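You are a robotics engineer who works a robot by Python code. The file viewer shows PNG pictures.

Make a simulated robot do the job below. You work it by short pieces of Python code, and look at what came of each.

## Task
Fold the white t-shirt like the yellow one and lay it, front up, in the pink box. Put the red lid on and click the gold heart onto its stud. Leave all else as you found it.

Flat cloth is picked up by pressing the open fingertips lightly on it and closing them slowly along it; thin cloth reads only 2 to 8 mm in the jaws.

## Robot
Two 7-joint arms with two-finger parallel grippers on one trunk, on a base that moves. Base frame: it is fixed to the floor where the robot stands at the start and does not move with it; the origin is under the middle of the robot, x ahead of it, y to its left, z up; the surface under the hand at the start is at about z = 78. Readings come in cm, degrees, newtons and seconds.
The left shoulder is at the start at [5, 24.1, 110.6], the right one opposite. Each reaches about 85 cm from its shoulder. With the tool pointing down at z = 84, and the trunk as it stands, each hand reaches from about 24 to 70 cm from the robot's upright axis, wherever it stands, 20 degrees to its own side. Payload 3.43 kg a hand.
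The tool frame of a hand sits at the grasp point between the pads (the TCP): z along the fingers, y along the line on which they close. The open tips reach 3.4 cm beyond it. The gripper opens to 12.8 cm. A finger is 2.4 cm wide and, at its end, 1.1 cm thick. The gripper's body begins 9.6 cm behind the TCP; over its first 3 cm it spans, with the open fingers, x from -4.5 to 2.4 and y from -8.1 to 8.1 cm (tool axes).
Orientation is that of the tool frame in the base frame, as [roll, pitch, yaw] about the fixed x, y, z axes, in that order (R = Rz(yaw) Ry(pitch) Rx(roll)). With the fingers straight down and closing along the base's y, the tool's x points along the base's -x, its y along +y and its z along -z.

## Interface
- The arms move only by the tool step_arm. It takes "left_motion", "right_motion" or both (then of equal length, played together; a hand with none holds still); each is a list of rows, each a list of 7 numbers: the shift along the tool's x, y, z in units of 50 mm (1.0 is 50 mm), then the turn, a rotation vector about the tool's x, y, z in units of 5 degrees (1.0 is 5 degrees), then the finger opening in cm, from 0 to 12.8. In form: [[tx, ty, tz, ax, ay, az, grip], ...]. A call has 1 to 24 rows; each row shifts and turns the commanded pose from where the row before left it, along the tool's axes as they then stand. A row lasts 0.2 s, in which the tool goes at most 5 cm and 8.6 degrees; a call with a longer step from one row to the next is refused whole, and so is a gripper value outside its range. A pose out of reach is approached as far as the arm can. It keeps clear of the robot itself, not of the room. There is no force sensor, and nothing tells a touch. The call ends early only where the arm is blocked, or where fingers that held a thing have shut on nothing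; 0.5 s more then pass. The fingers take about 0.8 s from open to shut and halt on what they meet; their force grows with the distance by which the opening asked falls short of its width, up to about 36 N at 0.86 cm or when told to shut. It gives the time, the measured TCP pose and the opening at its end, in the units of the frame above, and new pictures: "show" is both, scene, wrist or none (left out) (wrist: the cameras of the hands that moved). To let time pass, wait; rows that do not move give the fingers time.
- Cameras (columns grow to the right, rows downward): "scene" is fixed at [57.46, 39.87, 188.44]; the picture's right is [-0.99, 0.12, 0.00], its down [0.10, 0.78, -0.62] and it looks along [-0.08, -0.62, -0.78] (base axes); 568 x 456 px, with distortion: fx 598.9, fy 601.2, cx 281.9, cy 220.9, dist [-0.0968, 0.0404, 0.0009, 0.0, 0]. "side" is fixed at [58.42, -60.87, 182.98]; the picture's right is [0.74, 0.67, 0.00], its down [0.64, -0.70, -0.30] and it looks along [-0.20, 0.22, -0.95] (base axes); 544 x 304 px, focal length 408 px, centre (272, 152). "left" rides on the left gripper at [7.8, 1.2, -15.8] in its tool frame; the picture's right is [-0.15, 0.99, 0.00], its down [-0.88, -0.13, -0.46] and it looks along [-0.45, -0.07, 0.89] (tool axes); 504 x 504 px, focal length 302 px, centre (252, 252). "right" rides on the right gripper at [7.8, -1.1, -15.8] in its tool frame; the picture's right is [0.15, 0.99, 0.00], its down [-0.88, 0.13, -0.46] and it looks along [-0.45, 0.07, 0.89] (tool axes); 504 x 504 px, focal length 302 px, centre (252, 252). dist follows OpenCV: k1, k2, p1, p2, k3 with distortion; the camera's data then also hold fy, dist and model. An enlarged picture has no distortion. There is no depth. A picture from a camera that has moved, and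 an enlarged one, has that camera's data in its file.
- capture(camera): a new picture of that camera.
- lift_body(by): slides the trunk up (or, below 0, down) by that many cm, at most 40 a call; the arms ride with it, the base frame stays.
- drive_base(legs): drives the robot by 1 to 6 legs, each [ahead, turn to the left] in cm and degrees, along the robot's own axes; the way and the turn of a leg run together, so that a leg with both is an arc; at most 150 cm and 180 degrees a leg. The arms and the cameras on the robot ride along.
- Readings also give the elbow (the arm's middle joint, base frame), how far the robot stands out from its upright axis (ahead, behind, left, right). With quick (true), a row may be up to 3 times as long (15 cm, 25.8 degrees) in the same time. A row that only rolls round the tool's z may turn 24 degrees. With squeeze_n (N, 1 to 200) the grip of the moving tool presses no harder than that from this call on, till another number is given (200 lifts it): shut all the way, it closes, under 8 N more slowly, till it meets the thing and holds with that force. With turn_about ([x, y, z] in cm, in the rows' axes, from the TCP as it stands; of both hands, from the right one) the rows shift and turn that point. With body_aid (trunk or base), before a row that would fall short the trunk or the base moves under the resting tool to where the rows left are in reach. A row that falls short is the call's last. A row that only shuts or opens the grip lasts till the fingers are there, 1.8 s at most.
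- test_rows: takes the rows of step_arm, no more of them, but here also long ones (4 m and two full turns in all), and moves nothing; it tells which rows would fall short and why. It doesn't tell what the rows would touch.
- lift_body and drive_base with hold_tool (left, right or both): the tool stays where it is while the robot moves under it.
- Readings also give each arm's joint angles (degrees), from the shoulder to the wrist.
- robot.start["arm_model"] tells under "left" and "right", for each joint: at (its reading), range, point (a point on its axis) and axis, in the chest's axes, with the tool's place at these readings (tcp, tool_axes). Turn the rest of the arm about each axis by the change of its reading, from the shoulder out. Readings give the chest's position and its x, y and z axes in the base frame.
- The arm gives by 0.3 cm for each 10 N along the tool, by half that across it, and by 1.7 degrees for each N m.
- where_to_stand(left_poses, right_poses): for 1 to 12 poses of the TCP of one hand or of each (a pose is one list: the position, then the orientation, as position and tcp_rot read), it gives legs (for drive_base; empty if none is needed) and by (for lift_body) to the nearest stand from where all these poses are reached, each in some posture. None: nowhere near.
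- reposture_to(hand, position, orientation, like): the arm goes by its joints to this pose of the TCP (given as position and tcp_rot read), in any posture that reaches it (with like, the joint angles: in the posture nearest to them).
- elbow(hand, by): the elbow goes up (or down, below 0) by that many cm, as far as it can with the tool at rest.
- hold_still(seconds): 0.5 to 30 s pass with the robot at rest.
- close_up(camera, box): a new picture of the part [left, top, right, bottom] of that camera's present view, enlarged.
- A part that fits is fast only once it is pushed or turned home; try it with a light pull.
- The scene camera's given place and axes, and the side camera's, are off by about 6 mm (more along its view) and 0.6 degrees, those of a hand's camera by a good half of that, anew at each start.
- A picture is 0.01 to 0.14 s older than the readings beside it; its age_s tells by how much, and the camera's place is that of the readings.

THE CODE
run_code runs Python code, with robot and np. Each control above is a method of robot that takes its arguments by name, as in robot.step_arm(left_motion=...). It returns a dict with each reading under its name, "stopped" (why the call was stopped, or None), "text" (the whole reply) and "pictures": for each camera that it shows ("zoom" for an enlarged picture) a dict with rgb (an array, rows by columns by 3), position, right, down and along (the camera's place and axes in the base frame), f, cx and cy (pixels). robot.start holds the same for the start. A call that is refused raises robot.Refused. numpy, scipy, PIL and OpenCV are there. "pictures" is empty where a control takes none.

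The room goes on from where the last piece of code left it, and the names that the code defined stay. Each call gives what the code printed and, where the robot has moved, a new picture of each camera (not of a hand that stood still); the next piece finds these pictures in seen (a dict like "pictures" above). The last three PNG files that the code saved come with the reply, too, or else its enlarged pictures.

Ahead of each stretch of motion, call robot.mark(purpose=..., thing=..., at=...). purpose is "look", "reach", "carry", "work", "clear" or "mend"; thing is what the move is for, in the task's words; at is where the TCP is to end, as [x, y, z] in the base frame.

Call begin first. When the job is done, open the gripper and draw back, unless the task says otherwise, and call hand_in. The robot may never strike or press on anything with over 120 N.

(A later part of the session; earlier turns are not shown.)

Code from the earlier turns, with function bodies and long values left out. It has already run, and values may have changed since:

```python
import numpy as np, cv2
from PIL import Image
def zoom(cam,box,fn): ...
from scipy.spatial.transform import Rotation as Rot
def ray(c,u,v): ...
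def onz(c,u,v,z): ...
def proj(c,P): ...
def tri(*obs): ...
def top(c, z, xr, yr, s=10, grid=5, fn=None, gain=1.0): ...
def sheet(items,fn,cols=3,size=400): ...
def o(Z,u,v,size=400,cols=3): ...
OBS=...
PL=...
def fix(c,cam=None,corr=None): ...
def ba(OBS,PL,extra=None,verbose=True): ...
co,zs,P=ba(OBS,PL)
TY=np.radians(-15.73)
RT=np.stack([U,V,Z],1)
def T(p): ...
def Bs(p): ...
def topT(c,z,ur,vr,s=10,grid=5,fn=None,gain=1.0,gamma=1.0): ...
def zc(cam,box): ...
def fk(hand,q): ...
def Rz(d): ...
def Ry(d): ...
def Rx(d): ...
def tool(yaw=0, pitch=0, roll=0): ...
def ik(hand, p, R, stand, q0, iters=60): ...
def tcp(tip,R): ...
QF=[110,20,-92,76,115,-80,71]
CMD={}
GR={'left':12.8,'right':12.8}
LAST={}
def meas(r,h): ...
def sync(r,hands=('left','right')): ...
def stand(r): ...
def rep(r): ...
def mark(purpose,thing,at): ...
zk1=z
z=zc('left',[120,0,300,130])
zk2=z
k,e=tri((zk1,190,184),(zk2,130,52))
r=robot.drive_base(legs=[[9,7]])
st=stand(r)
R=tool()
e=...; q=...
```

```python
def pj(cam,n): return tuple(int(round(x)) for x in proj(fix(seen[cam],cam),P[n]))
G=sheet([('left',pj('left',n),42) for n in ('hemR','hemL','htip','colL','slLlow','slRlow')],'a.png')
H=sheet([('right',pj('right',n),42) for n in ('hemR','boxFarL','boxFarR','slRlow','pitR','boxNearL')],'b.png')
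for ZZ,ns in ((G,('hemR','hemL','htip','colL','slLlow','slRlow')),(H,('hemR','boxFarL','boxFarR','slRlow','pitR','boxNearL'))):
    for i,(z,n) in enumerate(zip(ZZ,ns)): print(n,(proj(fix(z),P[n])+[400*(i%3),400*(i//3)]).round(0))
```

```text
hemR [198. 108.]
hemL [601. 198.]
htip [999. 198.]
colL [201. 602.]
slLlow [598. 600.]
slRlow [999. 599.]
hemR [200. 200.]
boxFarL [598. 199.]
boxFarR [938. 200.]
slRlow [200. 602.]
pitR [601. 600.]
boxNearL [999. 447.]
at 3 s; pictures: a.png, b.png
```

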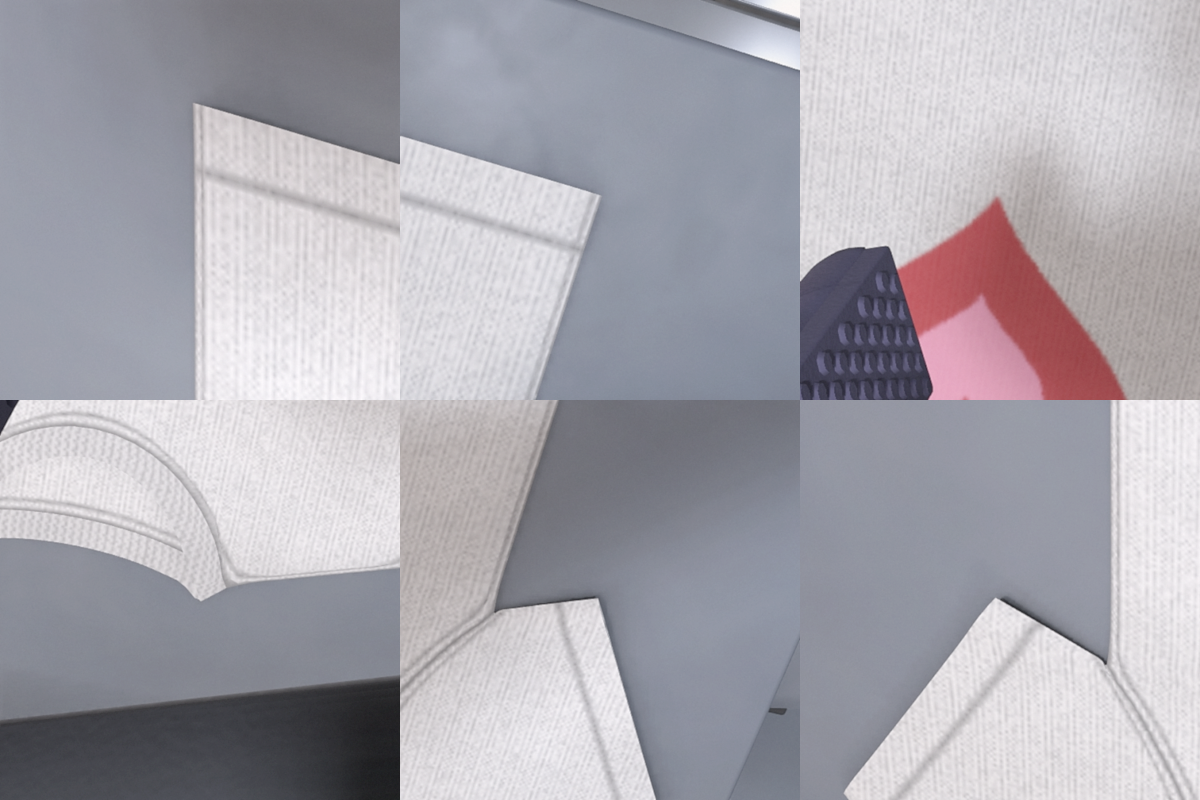

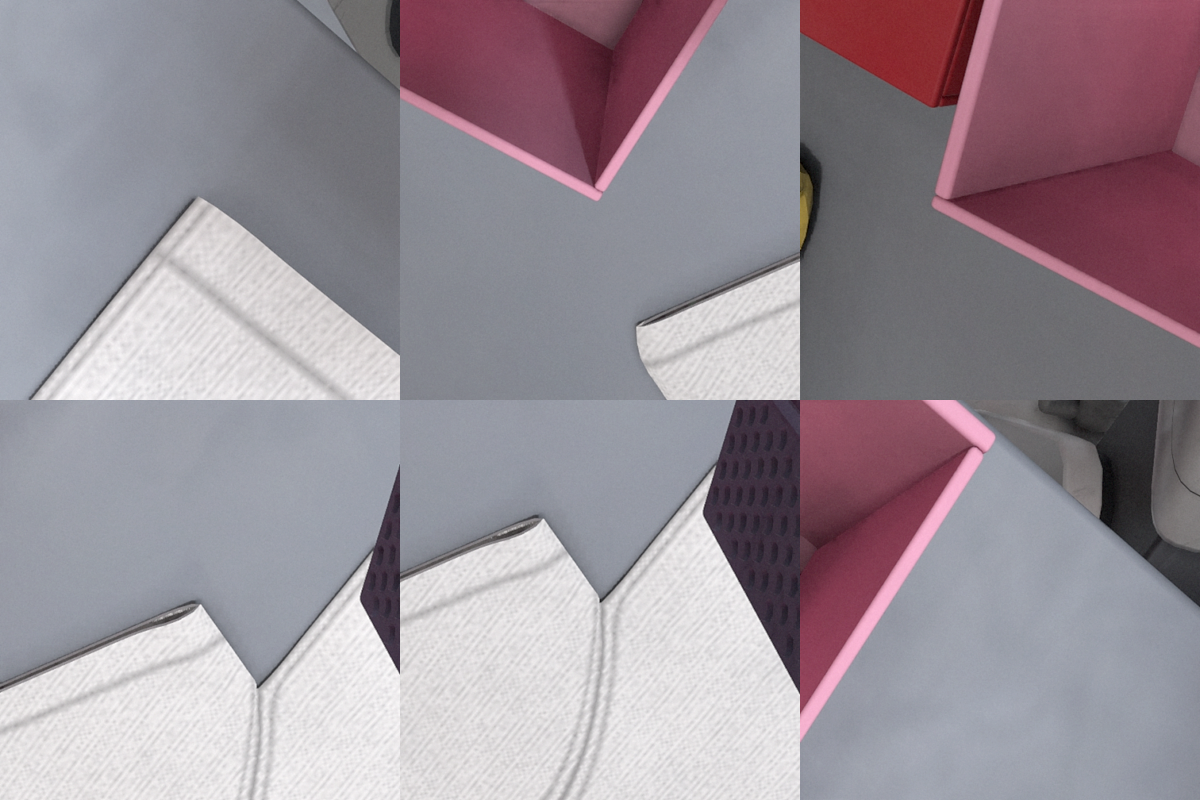

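```python
for n,ob in dict(hemR=o(G,193,102),hemL=o(G,602,195),htip=o(G,998,196),colL=o(G,200,601),slLlow=o(G,598,598),slRlow=o(G,997,597)).items(): OBS[n].append(ob)
for n,ob in dict(hemR=o(H,197,197),boxFarL=o(H,599,201),boxFarR=o(H,932,206),slRlow=o(H,200,604),pitR=o(H,601,602),boxNearL=o(H,995,440)).items(): OBS[n].append(ob)
co,zs,P=ba(OBS,PL,verbose=False);CORR=co;print(co,zs)
for n in P: print(n,T(P[n]).round(2))
def jpath(hand,q0,q1,st,n=10):
    for s in np.linspace(0,1,n+1):
        q=np.array(q0)*(1-s)+np.array(q1)*s;t,R,pts,_=fk(hand,q);Rc=Rz(st[2]);off=np.array([st[0],st[1],st[3]])
        print(round(s,1),'tip',(Rc@(t+3.4*R[:,2])+off).round(1),'z',(Rc@R[:,2]).round(2),'elb',(Rc@pts[3]+off).round(0),'wr',(Rc@pts[5]+off).round(0))
PIT=25;RF=tool(0,PIT)
for tip in [(80,18.1,86),(78,8,90)]:
    q,e,pts=ik('right',tcp(tip,RF),RF,st,QF);print(q,e)
    jpath('right',r['right_joint angles'],q,st)
```

```text
{'scene': array([-0.12, -0.15,  0.71,  0.6 , -0.2 ,  0.15]), 'side': array([ 0.75, -0.2 , -0.51,  0.05, -0.05, -0.03]), 'left': array([-0.21, -0.07,  0.16,  0.08, -0.12, -0.08]), 'right': array([ 0.02,  0.  , -0.12,  0.16,  0.16,  0.22])} {'b': np.float64(87.43557084296035), 'l': np.float64(79.75368288411873), 't': np.float64(77.98027592900348)}
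hemR [39.22 -7.96 78.07]
hemL [39.18 25.42 78.12]
tabFL [34.81 37.16 77.83]
tabFR [ 34.8  -75.12  77.79]
htip [61.8   8.76 78.28]
ptip [65.62  8.74 78.3 ]
slRlow [ 63.95 -11.63  78.3 ]
pitR [65.54 -8.15 78.16]
pitL [65.44 25.69 78.15]
slLlow [63.93 29.17 78.27]
colR [84.41  3.38 78.15]
colL [84.41 14.2  78.19]
boxFarL [ 65.08 -22.59  87.44]
boxFarR [ 65.05 -45.22  87.45]
boxNearR [ 38.52 -45.24  87.42]
boxNearL [ 38.53 -22.61  87.43]
boxFarLbot [ 65.17 -22.67  77.99]
stud [ 52.35 -61.08  81.19]
lidNearL [ 38.98 -48.84  79.75]
lidNearR [ 38.18 -72.35  79.76]
hnotch [ 83.87 -20.25  84.43]
[ 88.18   5.13 -99.71  40.33  73.98 -69.8   63.35] 5.734095935970512e-14
0.0 tip [ 56.8 -24.8  99. ] z [ 0.  0. -1.] elb [ 33. -43. 130.] wr [ 57. -25. 126.]
0.1 tip [ 60.1 -26.   95.7] z [ 0.03  0.15 -0.99] elb [ 33. -45. 124.] wr [ 59. -30. 122.]
0.2 tip [ 62.9 -25.5  91.1] z [ 0.03  0.27 -0.96] elb [ 35. -46. 119.] wr [ 62. -33. 117.]
0.3 tip [ 65.2 -22.7  85.9] z [ 0.01  0.36 -0.93] elb [ 37. -44. 113.] wr [ 65. -32. 111.]
0.4 tip [ 67.1 -17.8  81.1] z [-0.02  0.4  -0.92] elb [ 41. -41. 109.] wr [ 68. -29. 106.]
0.5 tip [ 68.6 -11.5  77.3] z [-0.06  0.4  -0.91] elb [ 44. -37. 106.] wr [ 70. -22. 102.]
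0.6 tip [69.9 -4.8 74.9] z [-0.08  0.36 -0.93] elb [ 48. -31. 105.] wr [ 72. -15. 100.]
0.7 tip [71.4  1.8 74.3] z [-0.06  0.28 -0.96] elb [ 50. -25. 105.] wr [ 73.  -6. 100.]
0.8 tip [73.5  7.7 75.6] z [ 0.03  0.18 -0.98] elb [ 52. -19. 107.] wr [ 73.   3. 102.]
0.9 tip [76.5 13.1 79.3] z [ 0.2   0.08 -0.98] elb [ 52. -12. 110.] wr [ 71.  11. 106.]
1.0 tip [80.  18.1 86. ] z [ 0.42 -0.   -0.91] elb [ 51.  -6. 114.] wr [ 69.  18. 110.]
[  95.71   28.83 -101.82   73.91   73.48  -73.83   71.95] 3.82778916965901e-14
0.0 tip [ 56.8 -24.8  99. ] z [ 0.  0. -1.] elb [ 33. -43. 130.] wr [ 57. -25. 126.]
0.1 tip [ 58.8 -26.   96.3] z [ 0.02  0.11 -0.99] elb [ 33. -45. 126.] wr [ 58. -29. 123.]
0.2 tip [ 60.6 -25.4  92.9] z [ 0.03  0.2  -0.98] elb [ 34. -46. 121.] wr [ 60. -31. 119.]
0.3 tip [ 62.4 -23.1  89.3] z [ 0.02  0.27 -0.96] elb [ 36. -45. 116.] wr [ 62. -31. 115.]
0.4 tip [ 64.2 -19.3  86.1] z [ 0.01  0.32 -0.95] elb [ 38. -44. 113.] wr [ 64. -28. 112.]
0.5 tip [ 65.9 -14.5  83.6] z [-0.    0.33 -0.94] elb [ 42. -41. 110.] wr [ 66. -23. 109.]
0.6 tip [67.6 -9.2 82.2] z [-0.    0.31 -0.95] elb [ 45. -37. 109.] wr [ 68. -17. 108.]
0.7 tip [69.5 -4.  82. ] z [ 0.03  0.25 -0.97] elb [ 48. -33. 109.] wr [ 69. -11. 108.]
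0.8 tip [71.7  0.7 83. ] z [ 0.11  0.18 -0.98] elb [ 51. -28. 111.] wr [ 69.  -4. 109.]
0.9 tip [74.6  4.7 85.6] z [ 0.25  0.09 -0.97] elb [ 53. -23. 114.] wr [ 68.   2. 112.]
1.0 tip [78.  8. 90.] z [ 0.42 -0.   -0.91] elb [ 53. -19. 118.] wr [ 67.   8. 114.]
at 3 s; pictures: none, as the robot has not moved
```

```python
ZT=77.97;V0=8.76
from scipy.spatial.transform import Slerp
from scipy.interpolate import PchipInterpolator
def pose6(p,R): return [float(x) for x in Bs(p)],[float(x) for x in Rot.from_matrix(RT@R).as_euler('xyz',degrees=True)]
def tipof(h): p,R=CMD[h];return p+3.4*R[:,2]
def ease(n,a=0.25):
    t=(np.arange(n)+.5)/n;w=np.minimum(1,np.minimum(t,1-t)/a) if a>0 else np.ones(n)
    return np.cumsum(w)/w.sum()
def path(h,wps,n,a=0.25,knots=None,smooth=True):
    """wps: list of (tip,R,grip) ; returns n samples of (tip,R,grip)"""
    W=[(tipof(h),CMD[h][1],GR[h])]
    for w in wps: W.append((np.array(w[0],float),W[-1][1] if w[1] is None else w[1],W[-1][2] if w[2] is None else w[2]))
    Pp=np.array([w[0] for w in W])
    if knots is None:
        d=np.linalg.norm(np.diff(Pp,axis=0),axis=1)+1e-3;k=np.concatenate([[0],np.cumsum(d)])
    else: k=np.array([0]+list(knots),float)
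    k=k/k[-1];s=np.clip(ease(n,a),0,1)
    pp=PchipInterpolator(k,Pp)(s) if smooth else np.stack([np.interp(s,k,Pp[:,i]) for i in range(3)],1)
    rr=Slerp(k,Rot.from_matrix([w[1] for w in W]))(s).as_matrix();gg=np.interp(s,k,[w[2] for w in W])
    return list(zip(pp,rr,gg))
def torows(h,S):
    p,R=CMD[h];rows=[]
    for tp,R2,g in S:
        p2=tcp(tp,R2);rows.append([float(x) for x in list(R.T@(p2-p)/5)+list(np.degrees(Rot.from_matrix(R.T@R2).as_rotvec())/5)+[np.clip(g,0,12.8)]]);p,R=p2,R2
    return rows,(p,R),float(S[-1][2])
def play(left=None,right=None,test=False,quiet=False,**kw):
    a={};new={}
    for h,S in (('left',left),('right',right)):
        if S is not None: a[h+'_motion'],c,g=torows(h,S);new[h]=(c,g)
    if test:
        print(robot.test_rows(**a)['text']);return
    r=robot.step_arm(**a,**kw)
    for h in new: CMD[h],GR[h]=new[h]
    if not quiet: rep(r)
    LAST['r']=r
    if r['stopped']: print('STOPPED',r['text'])
    return r
tip=(77,8,97)
q,e,pts=ik('right',tcp(tip,RF),RF,st,QF);print(q,e)
mark('reach','white t-shirt, left shoulder',tcp((80,V0+9.3,78.5),RF))
p_,o_=pose6(tcp(tip,RF),RF)
r=robot.reposture_to(hand='right',position=p_,orientation=o_,like=[float(x) for x in q]);CMD['right']=(tcp(tip,RF),RF);rep(r)
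```

```text
[ 103.47   29.26 -101.19   75.74   78.99  -79.63   70.54] 3.183137417849331e-14
t 6.5 stopped None stand [  8.3   2.9  22.9 115.7]
  left tip [ 49.69  18.06 106.55] gap 12.81 dev [ 0.06  0.03 -0.04] [0. 0. 0.] q [116.2, 6.1, -92.3, 76.6, 115.3, -96.4, 71.4] elb [ 29.  39. 129.]
  right tip [77.08  8.05 97.  ] gap 12.81 dev [ 0.07  0.05 -0.  ] [-0.1 -0.2 -0.1] q [101.0, 29.5, -97.2, 75.9, 76.0, -81.8, 70.3] elb [ 53. -19. 121.]
at 6 s; pictures: scene, right, side
```

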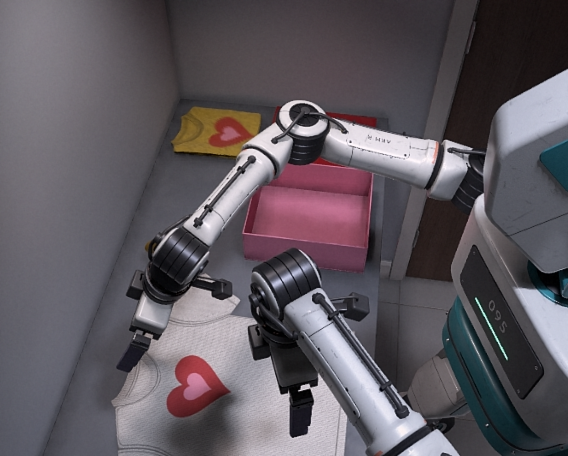

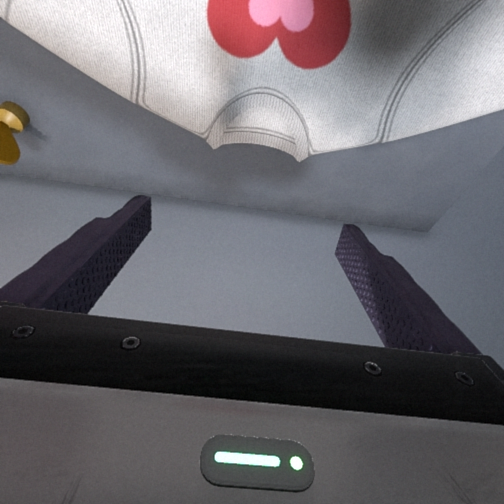

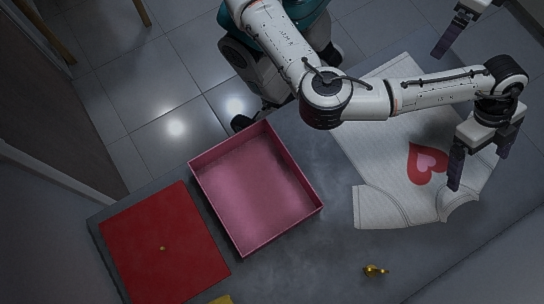

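```python
VL=V0+9.3;RN=tool();UH=41.2;US=80.0;DZF=1.2*np.sin(np.radians(PIT))
n=14
L=path('left',[((UH+.3,VL,ZT+7),RN,4.6),((UH,VL,ZT+0.7),RN,4.6)],n,a=.4)
Rr=path('right',[((US,VL-.5,ZT+6),RF,4.6),((US,VL,ZT+0.7+DZF),RF,4.6)],n,a=.4)
play(L,Rr,test=True)
```

```text
every row is in reach
at 6 s; pictures: scene, side
```

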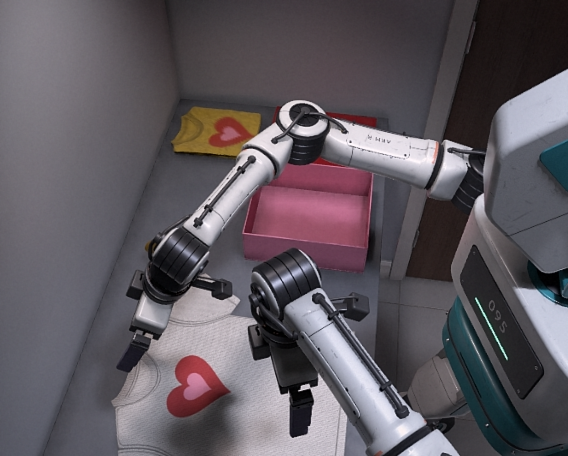

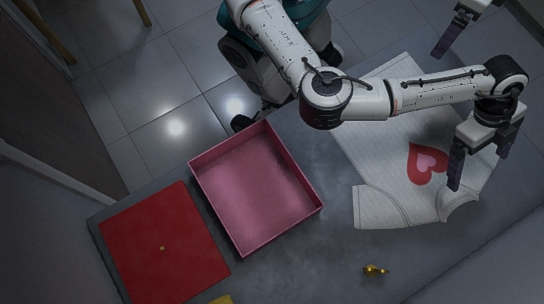

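```python
mark('reach','white t-shirt, left fold line',tcp((UH,VL,ZT),RN))
r=play(L,Rr)
a=zc('left',[170,130,350,310]);b=zc('right',[160,130,340,310])
Image.fromarray(np.hstack([a['rgb'],b['rgb']])).save('a.png')
```

```text
t 9.6 stopped None stand [  8.2   2.9  22.9 115.6]
  left tip [41.28 18.12 78.59] gap 4.6 dev [ 0.08  0.05 -0.08] [ 0.2 -0.1  0. ] q [92.1, 13.0, -110.8, 105.5, 86.3, -70.0, 69.9] elb [ 30.  44. 116.]
  right tip [80.02 18.05 79.12] gap 4.6 dev [ 0.02 -0.01 -0.06] [-0. -0.  0.] q [80.3, 2.2, -98.1, 33.5, 69.1, -64.1, 62.3] elb [ 50.  -5. 110.]
at 10 s; pictures: scene, right, left, side, a.png
```

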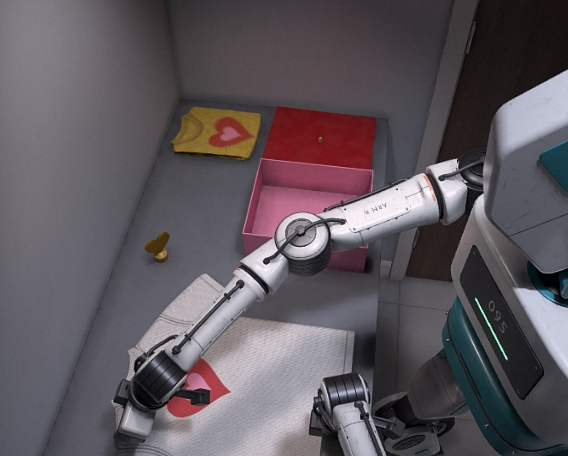

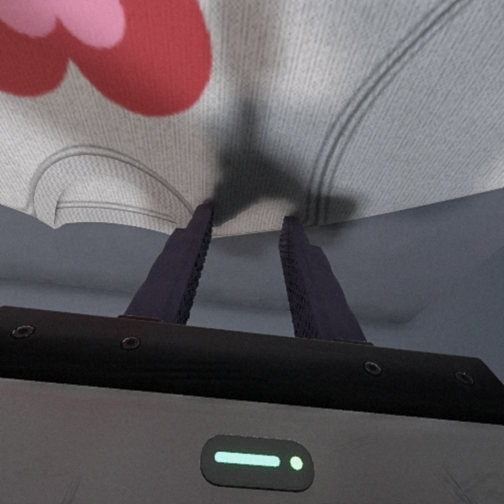

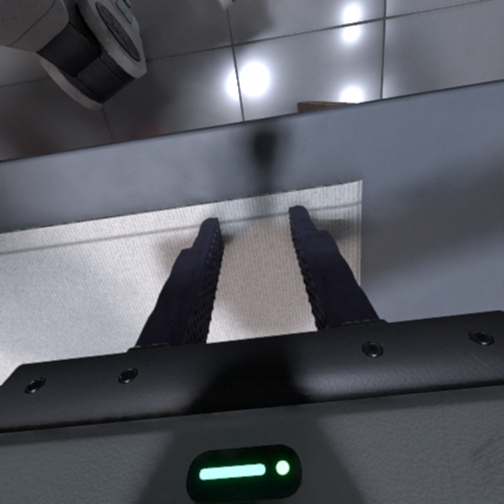

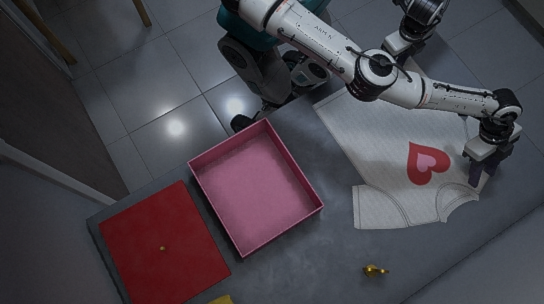

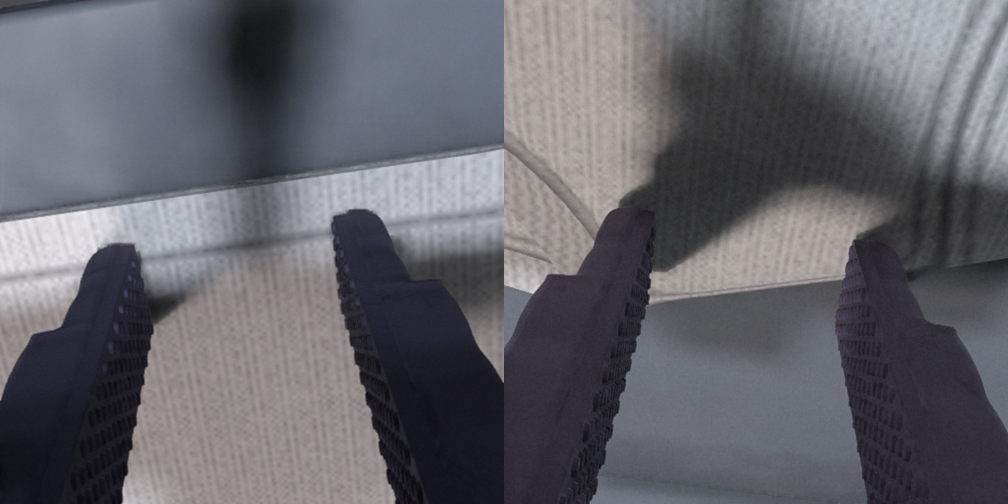

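```python
def dz(d,n=3,hands=('left','right'),**kw):
    dd=d if isinstance(d,dict) else {h:d for h in hands}
    return play(**{h:path(h,[(tipof(h)+[0,0,dd[h]],None,None)],n,a=0) for h in dd},**kw)
r=dz(-0.7)
a=zc('left',[170,130,350,310]);b=zc('right',[160,130,340,310])
Image.fromarray(np.hstack([a['rgb'],b['rgb']])).save('a.png')
```

```text
t 10.4 stopped None stand [  8.2   2.9  22.9 115.6]
  left tip [41.27 18.09 78.22] gap 4.6 dev [0.06 0.02 0.25] [ 0.1 -0.2  0. ] q [91.6, 12.9, -111.0, 105.2, 85.7, -69.7, 70.0] elb [ 30.  44. 116.]
  right tip [80.03 18.08 78.73] gap 4.6 dev [0.03 0.02 0.25] [-0.1 -0.1 -0. ] q [79.8, 1.5, -98.0, 32.2, 68.9, -63.6, 61.9] elb [ 50.  -4. 110.]
at 10 s; pictures: scene, right, left, side, a.png
```

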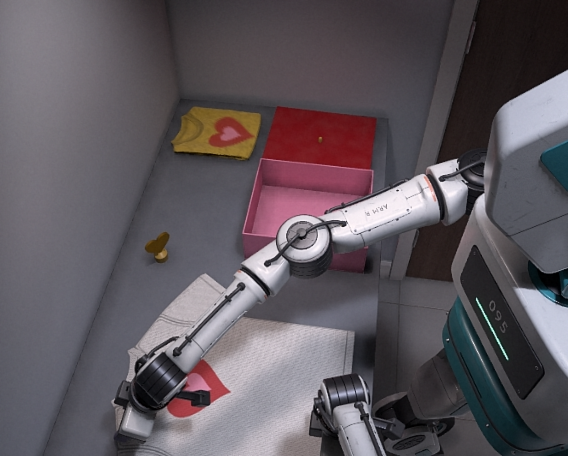

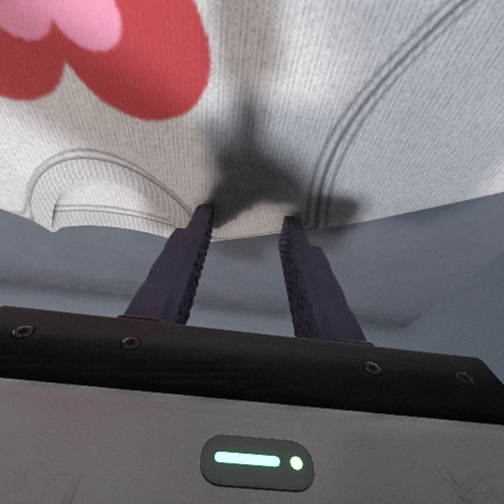

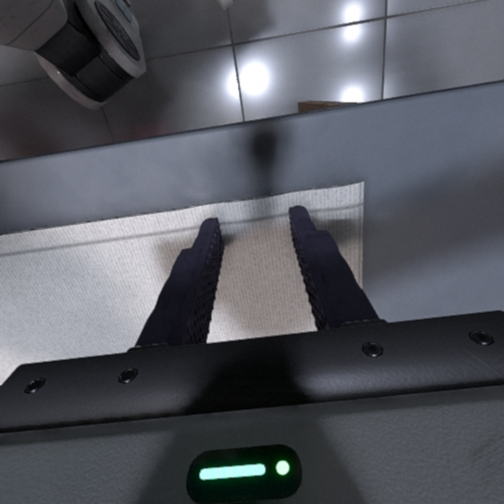

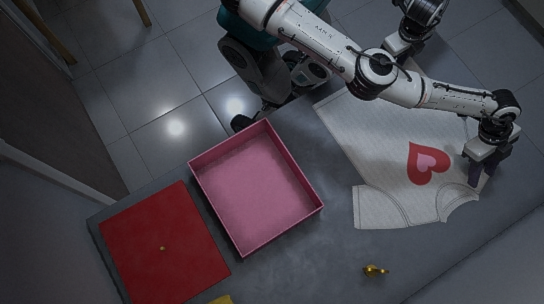

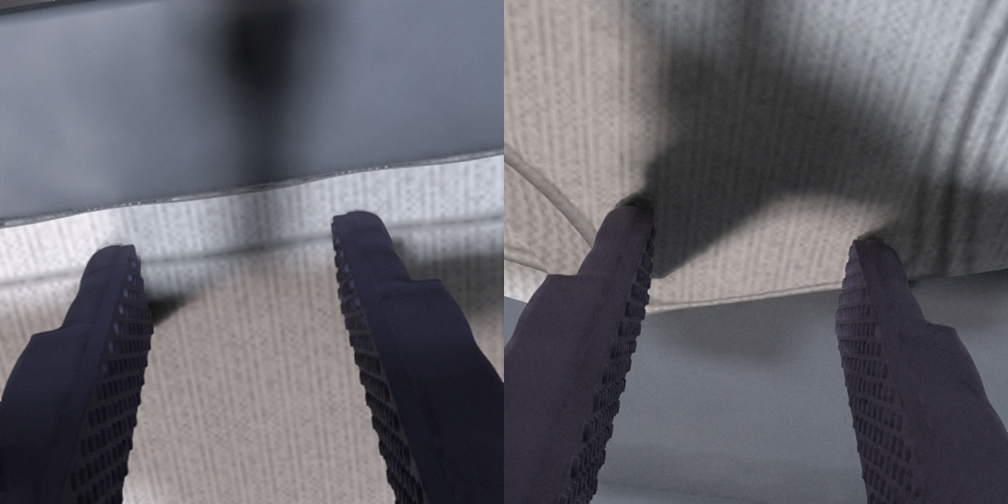

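```python
def grip(g,n,hands=('left','right'),extra=1,**kw):
    S={}
    for h in hands:
        S[h]=path(h,[(tipof(h),None,g)],n,a=0);S[h]+= [S[h][-1]]*extra
    return play(**S,**kw)
def wz(fn='a.png'):
    a=zc('left',[170,130,350,310]);b=zc('right',[160,130,340,310])
    Image.fromarray(np.hstack([a['rgb'],b['rgb']])).save(fn);return a,b
r=grip(0,10);wz()
```

```text
t 24.4 stopped None stand [  8.2   2.9  22.9 115.6]
  left tip [41.33 18.06 78.24] gap 0.34 dev [0.1  0.01 0.27] [-0.2 -0.5  0.1] q [91.5, 13.2, -110.9, 105.6, 85.3, -69.4, 70.1] elb [ 30.  44. 116.]
  right tip [80.05 18.11 78.72] gap 0.48 dev [0.05 0.06 0.24] [-0.2 -0.   0. ] q [79.7, 1.1, -97.7, 31.4, 68.9, -63.7, 61.4] elb [ 50.  -4. 110.]
at 24 s; pictures: scene, right, left, side, a.png
```

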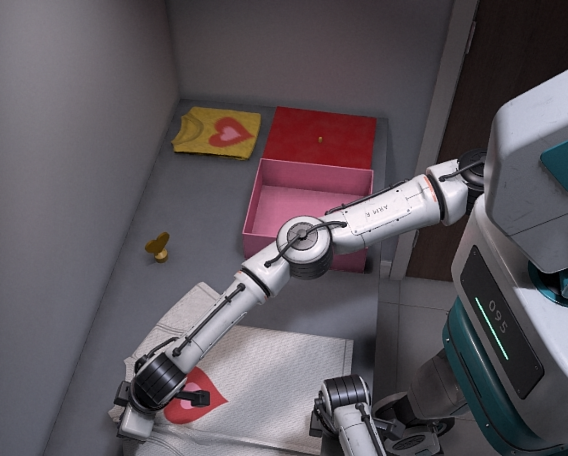

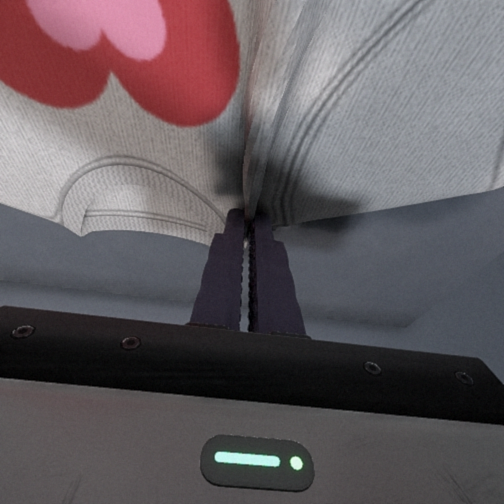

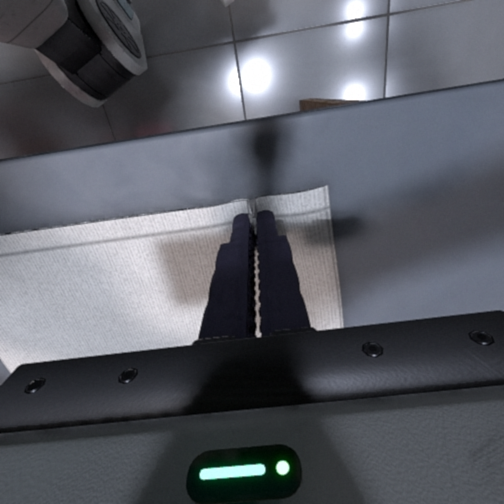

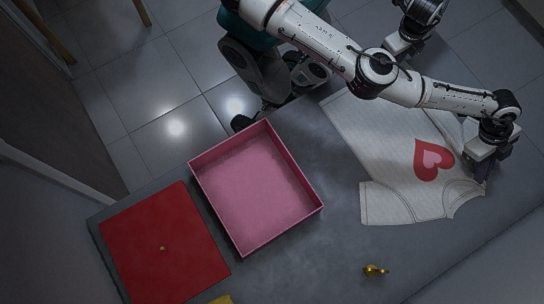

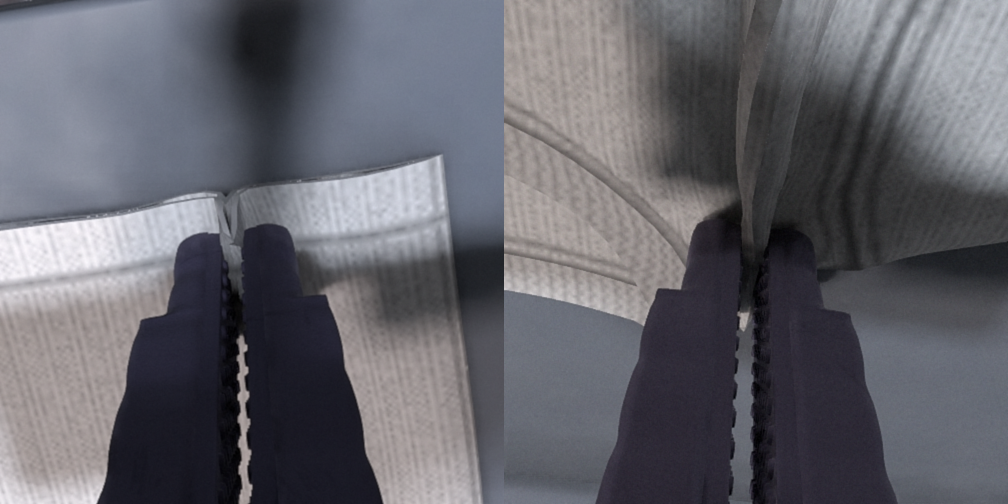

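```python
a=zc('left',[225,180,285,240]);Image.fromarray((255*(a['rgb']/255.)**.7).astype(np.uint8)).resize((1008,1008),Image.BICUBIC).save('a.png')
zw=zc('side',[300,40,520,240]);topT(zw,78.2,(33,95),(-25,40),s=15,fn='b.png',gain=1.3)
```

```text
at 24 s; pictures: a.png, b.png
```

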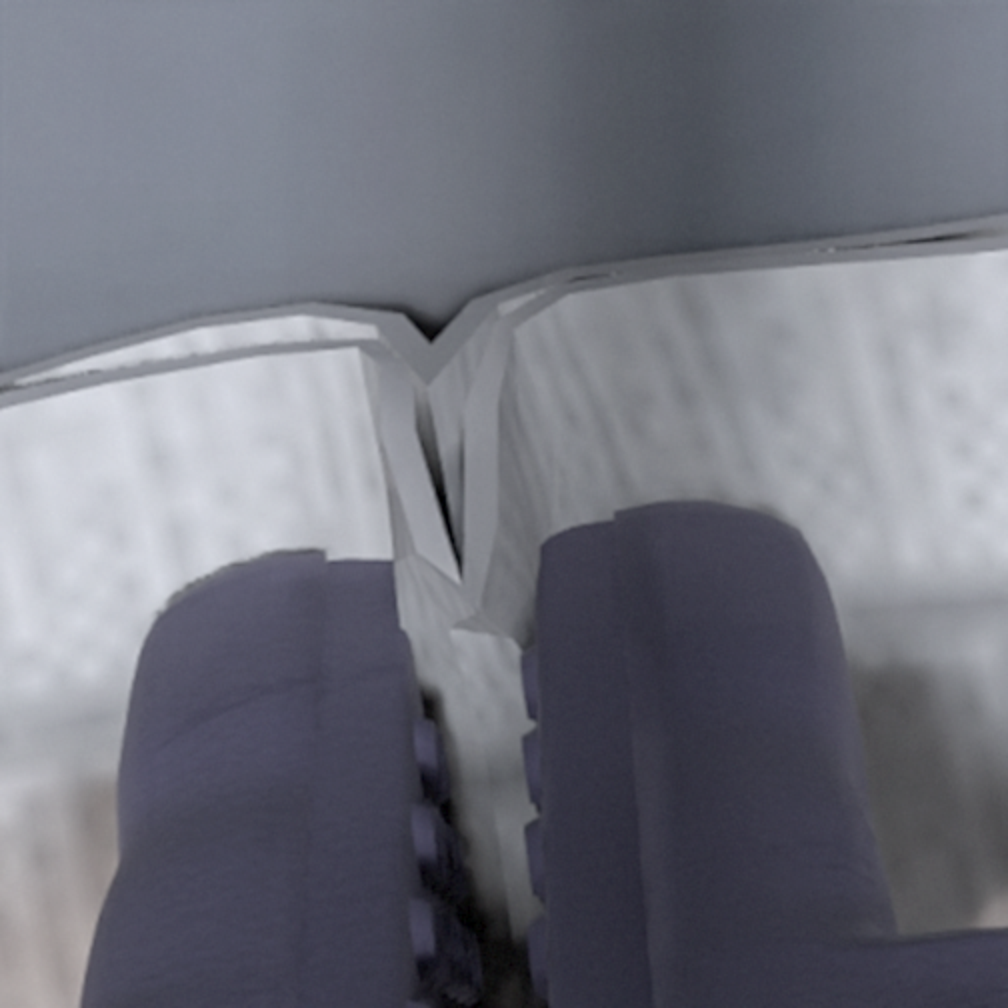

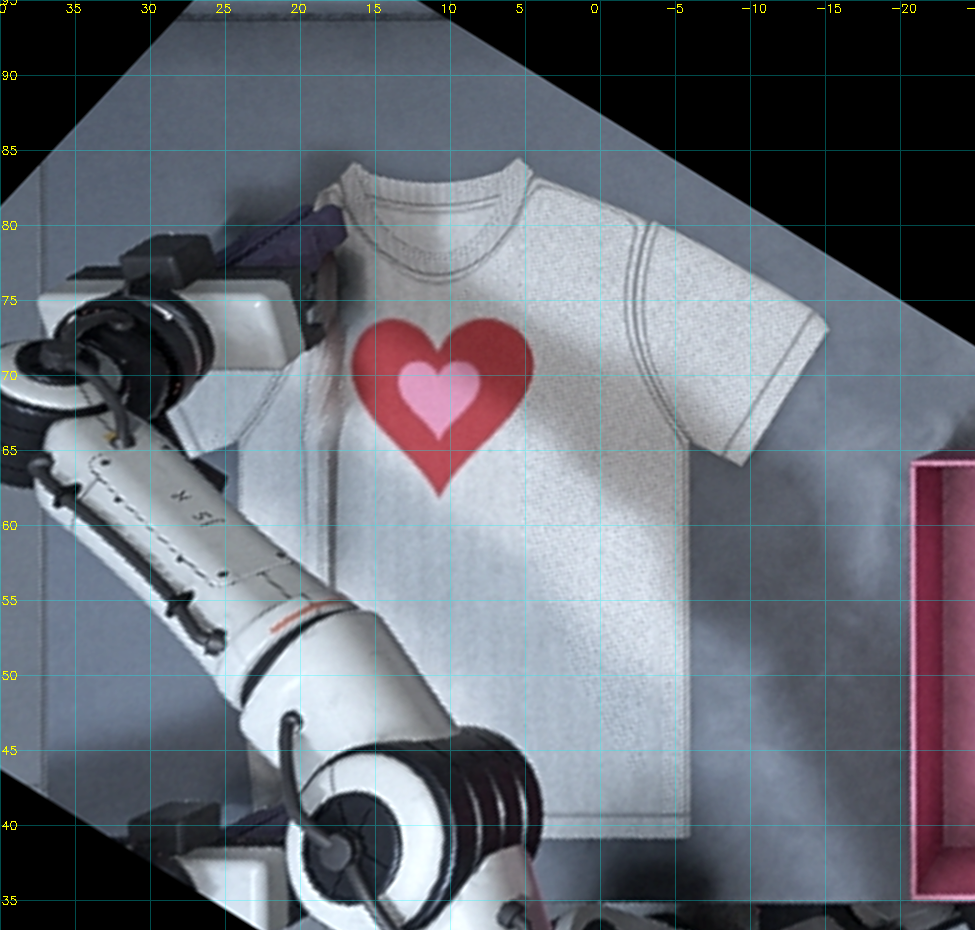

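```python
ZC=ZT+0.27
def line(v,h,du=0.0,R_n=None,R_f=None,g=None):
    return ((UH-du,v,ZC+h),R_n,g),((US,v,ZC+h+DZF),R_f,g)
def both(wps,n,a=.25,knots=None,**kw):
    return play(path('left',[w[0] for w in wps],n,a,knots),path('right',[w[1] for w in wps],n,a,knots),**kw)
mark('work','white t-shirt, fold left side under',tcp((UH,VL-15.5,ZC+16),RN))
r=both([line(VL-.5,1.2,.1),line(VL-5,6,.3)],7,a=.3);wz()
```

```text
t 26.3 stopped None stand [  8.2   2.9  22.9 115.6]
  left tip [40.95 13.06 84.25] gap 0.34 dev [0.05 0.01 0.01] [-0.2 -0.   0. ] q [96.9, 6.6, -104.3, 105.2, 93.3, -75.1, 74.5] elb [ 31.  41. 119.]
  right tip [79.99 13.05 84.82] gap 0.46 dev [ 0.   -0.01  0.08] [-0.1  0.2  0.1] q [88.0, 16.7, -99.7, 55.5, 71.0, -69.8, 67.6] elb [ 53. -12. 114.]
at 26 s; pictures: scene, right, left, side, a.png
```

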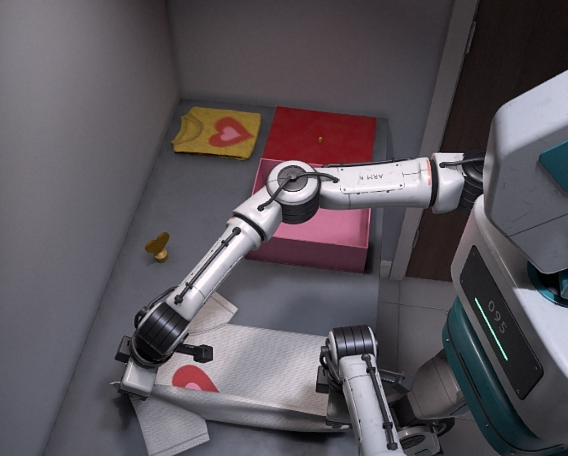

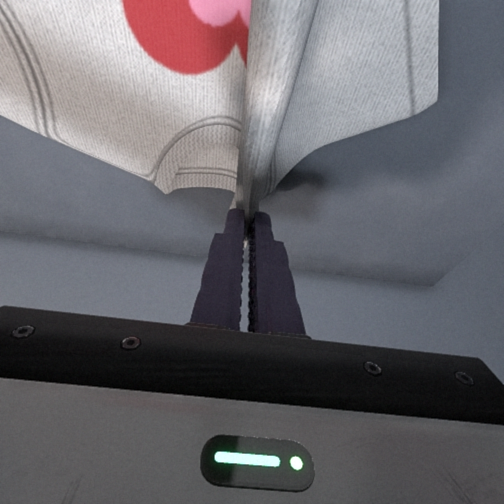

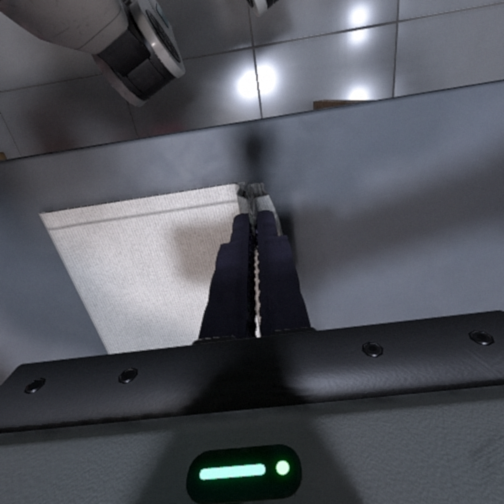

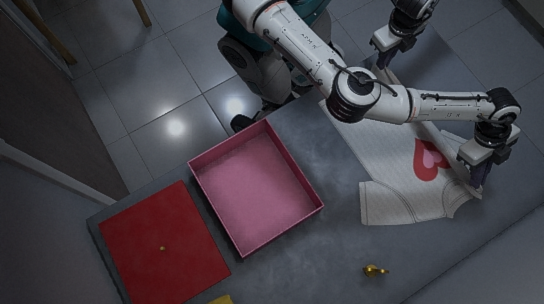

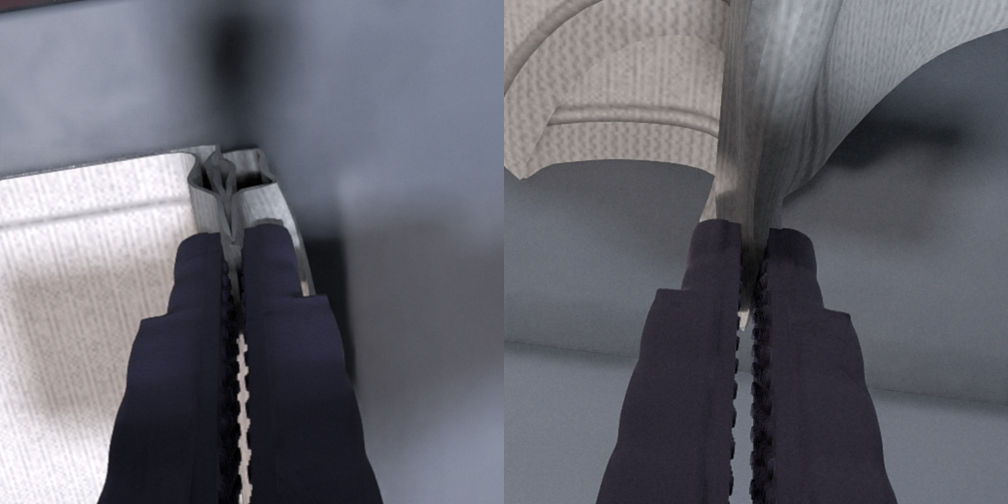

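```python
def big(cam,box,fn,g=.7,s=2):
    a=zc(cam,box);im=(255*(a['rgb']/255.)**g).astype(np.uint8)
    Image.fromarray(im).resize((im.shape[1]*s,im.shape[0]*s),Image.BICUBIC).save(fn);return a
big('left',[220,170,300,250],'a.png',.6);big('scene',[100,300,380,456],'b.png',.8);
```

```text
at 26 s; pictures: a.png, b.png
```

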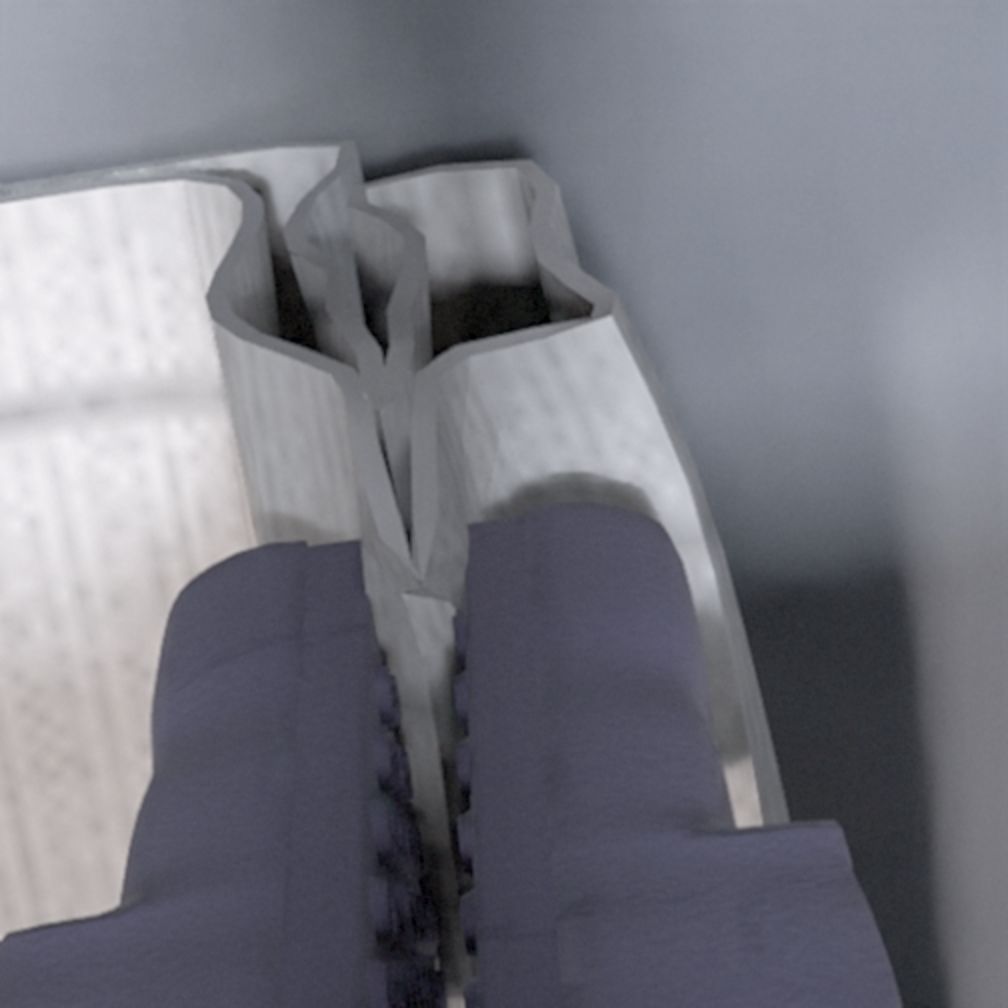

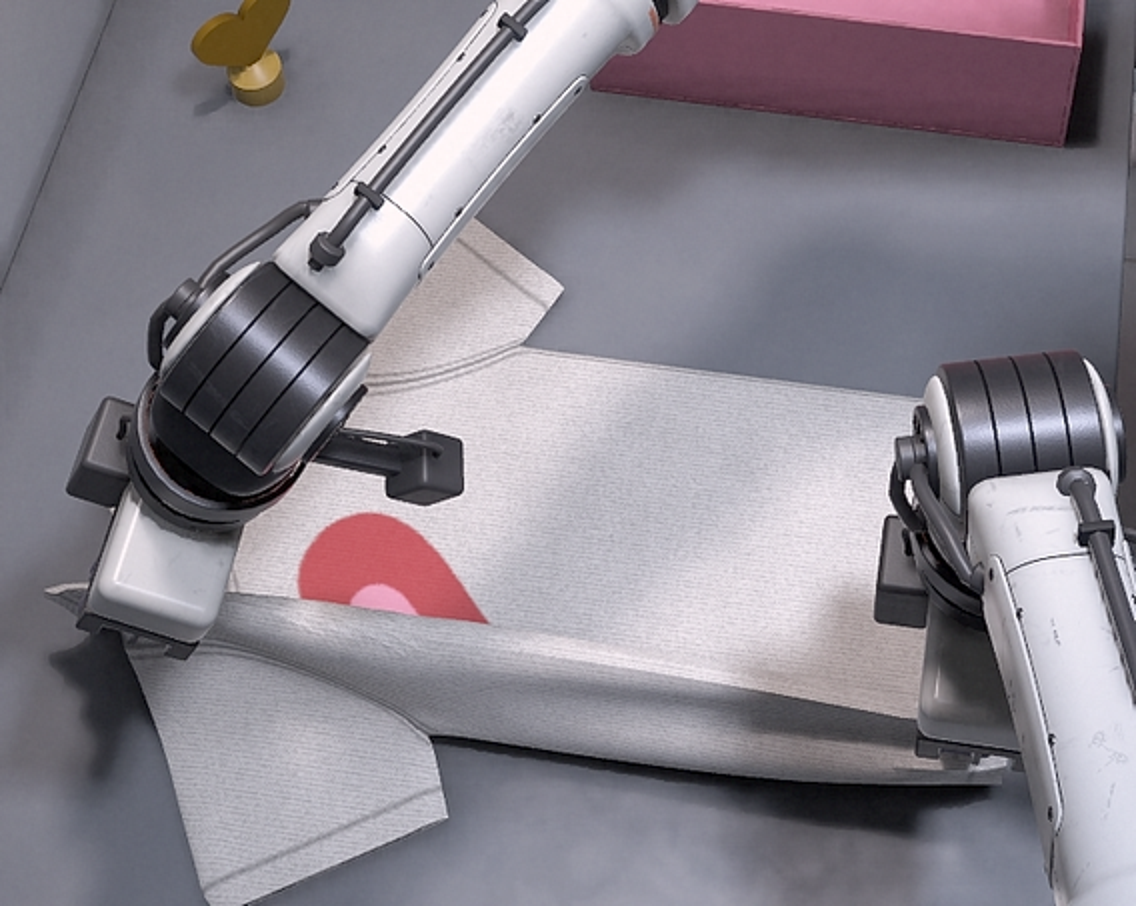

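```python
r=both([line(VL-15.5,16.3,.3)],10,a=.3)
big('scene',[100,240,380,456],'b.png',.8);wz()
```

```text
t 28.8 stopped None stand [  8.2   2.9  22.9 115.7]
  left tip [40.95  2.64 94.57] gap 0.34 dev [0.05 0.09 0.03] [-0.2 -0.   0.1] q [105.3, -9.9, -91.7, 92.4, 105.0, -84.9, 78.7] elb [ 33.  32. 124.]
  right tip [79.98  2.57 95.09] gap 0.46 dev [-0.01  0.02  0.05] [-0.2  0.2  0. ] q [98.8, 36.5, -97.3, 75.6, 75.2, -78.3, 63.7] elb [ 53. -23. 120.]
at 30 s; pictures: scene, right, left, side, b.png, a.png
```

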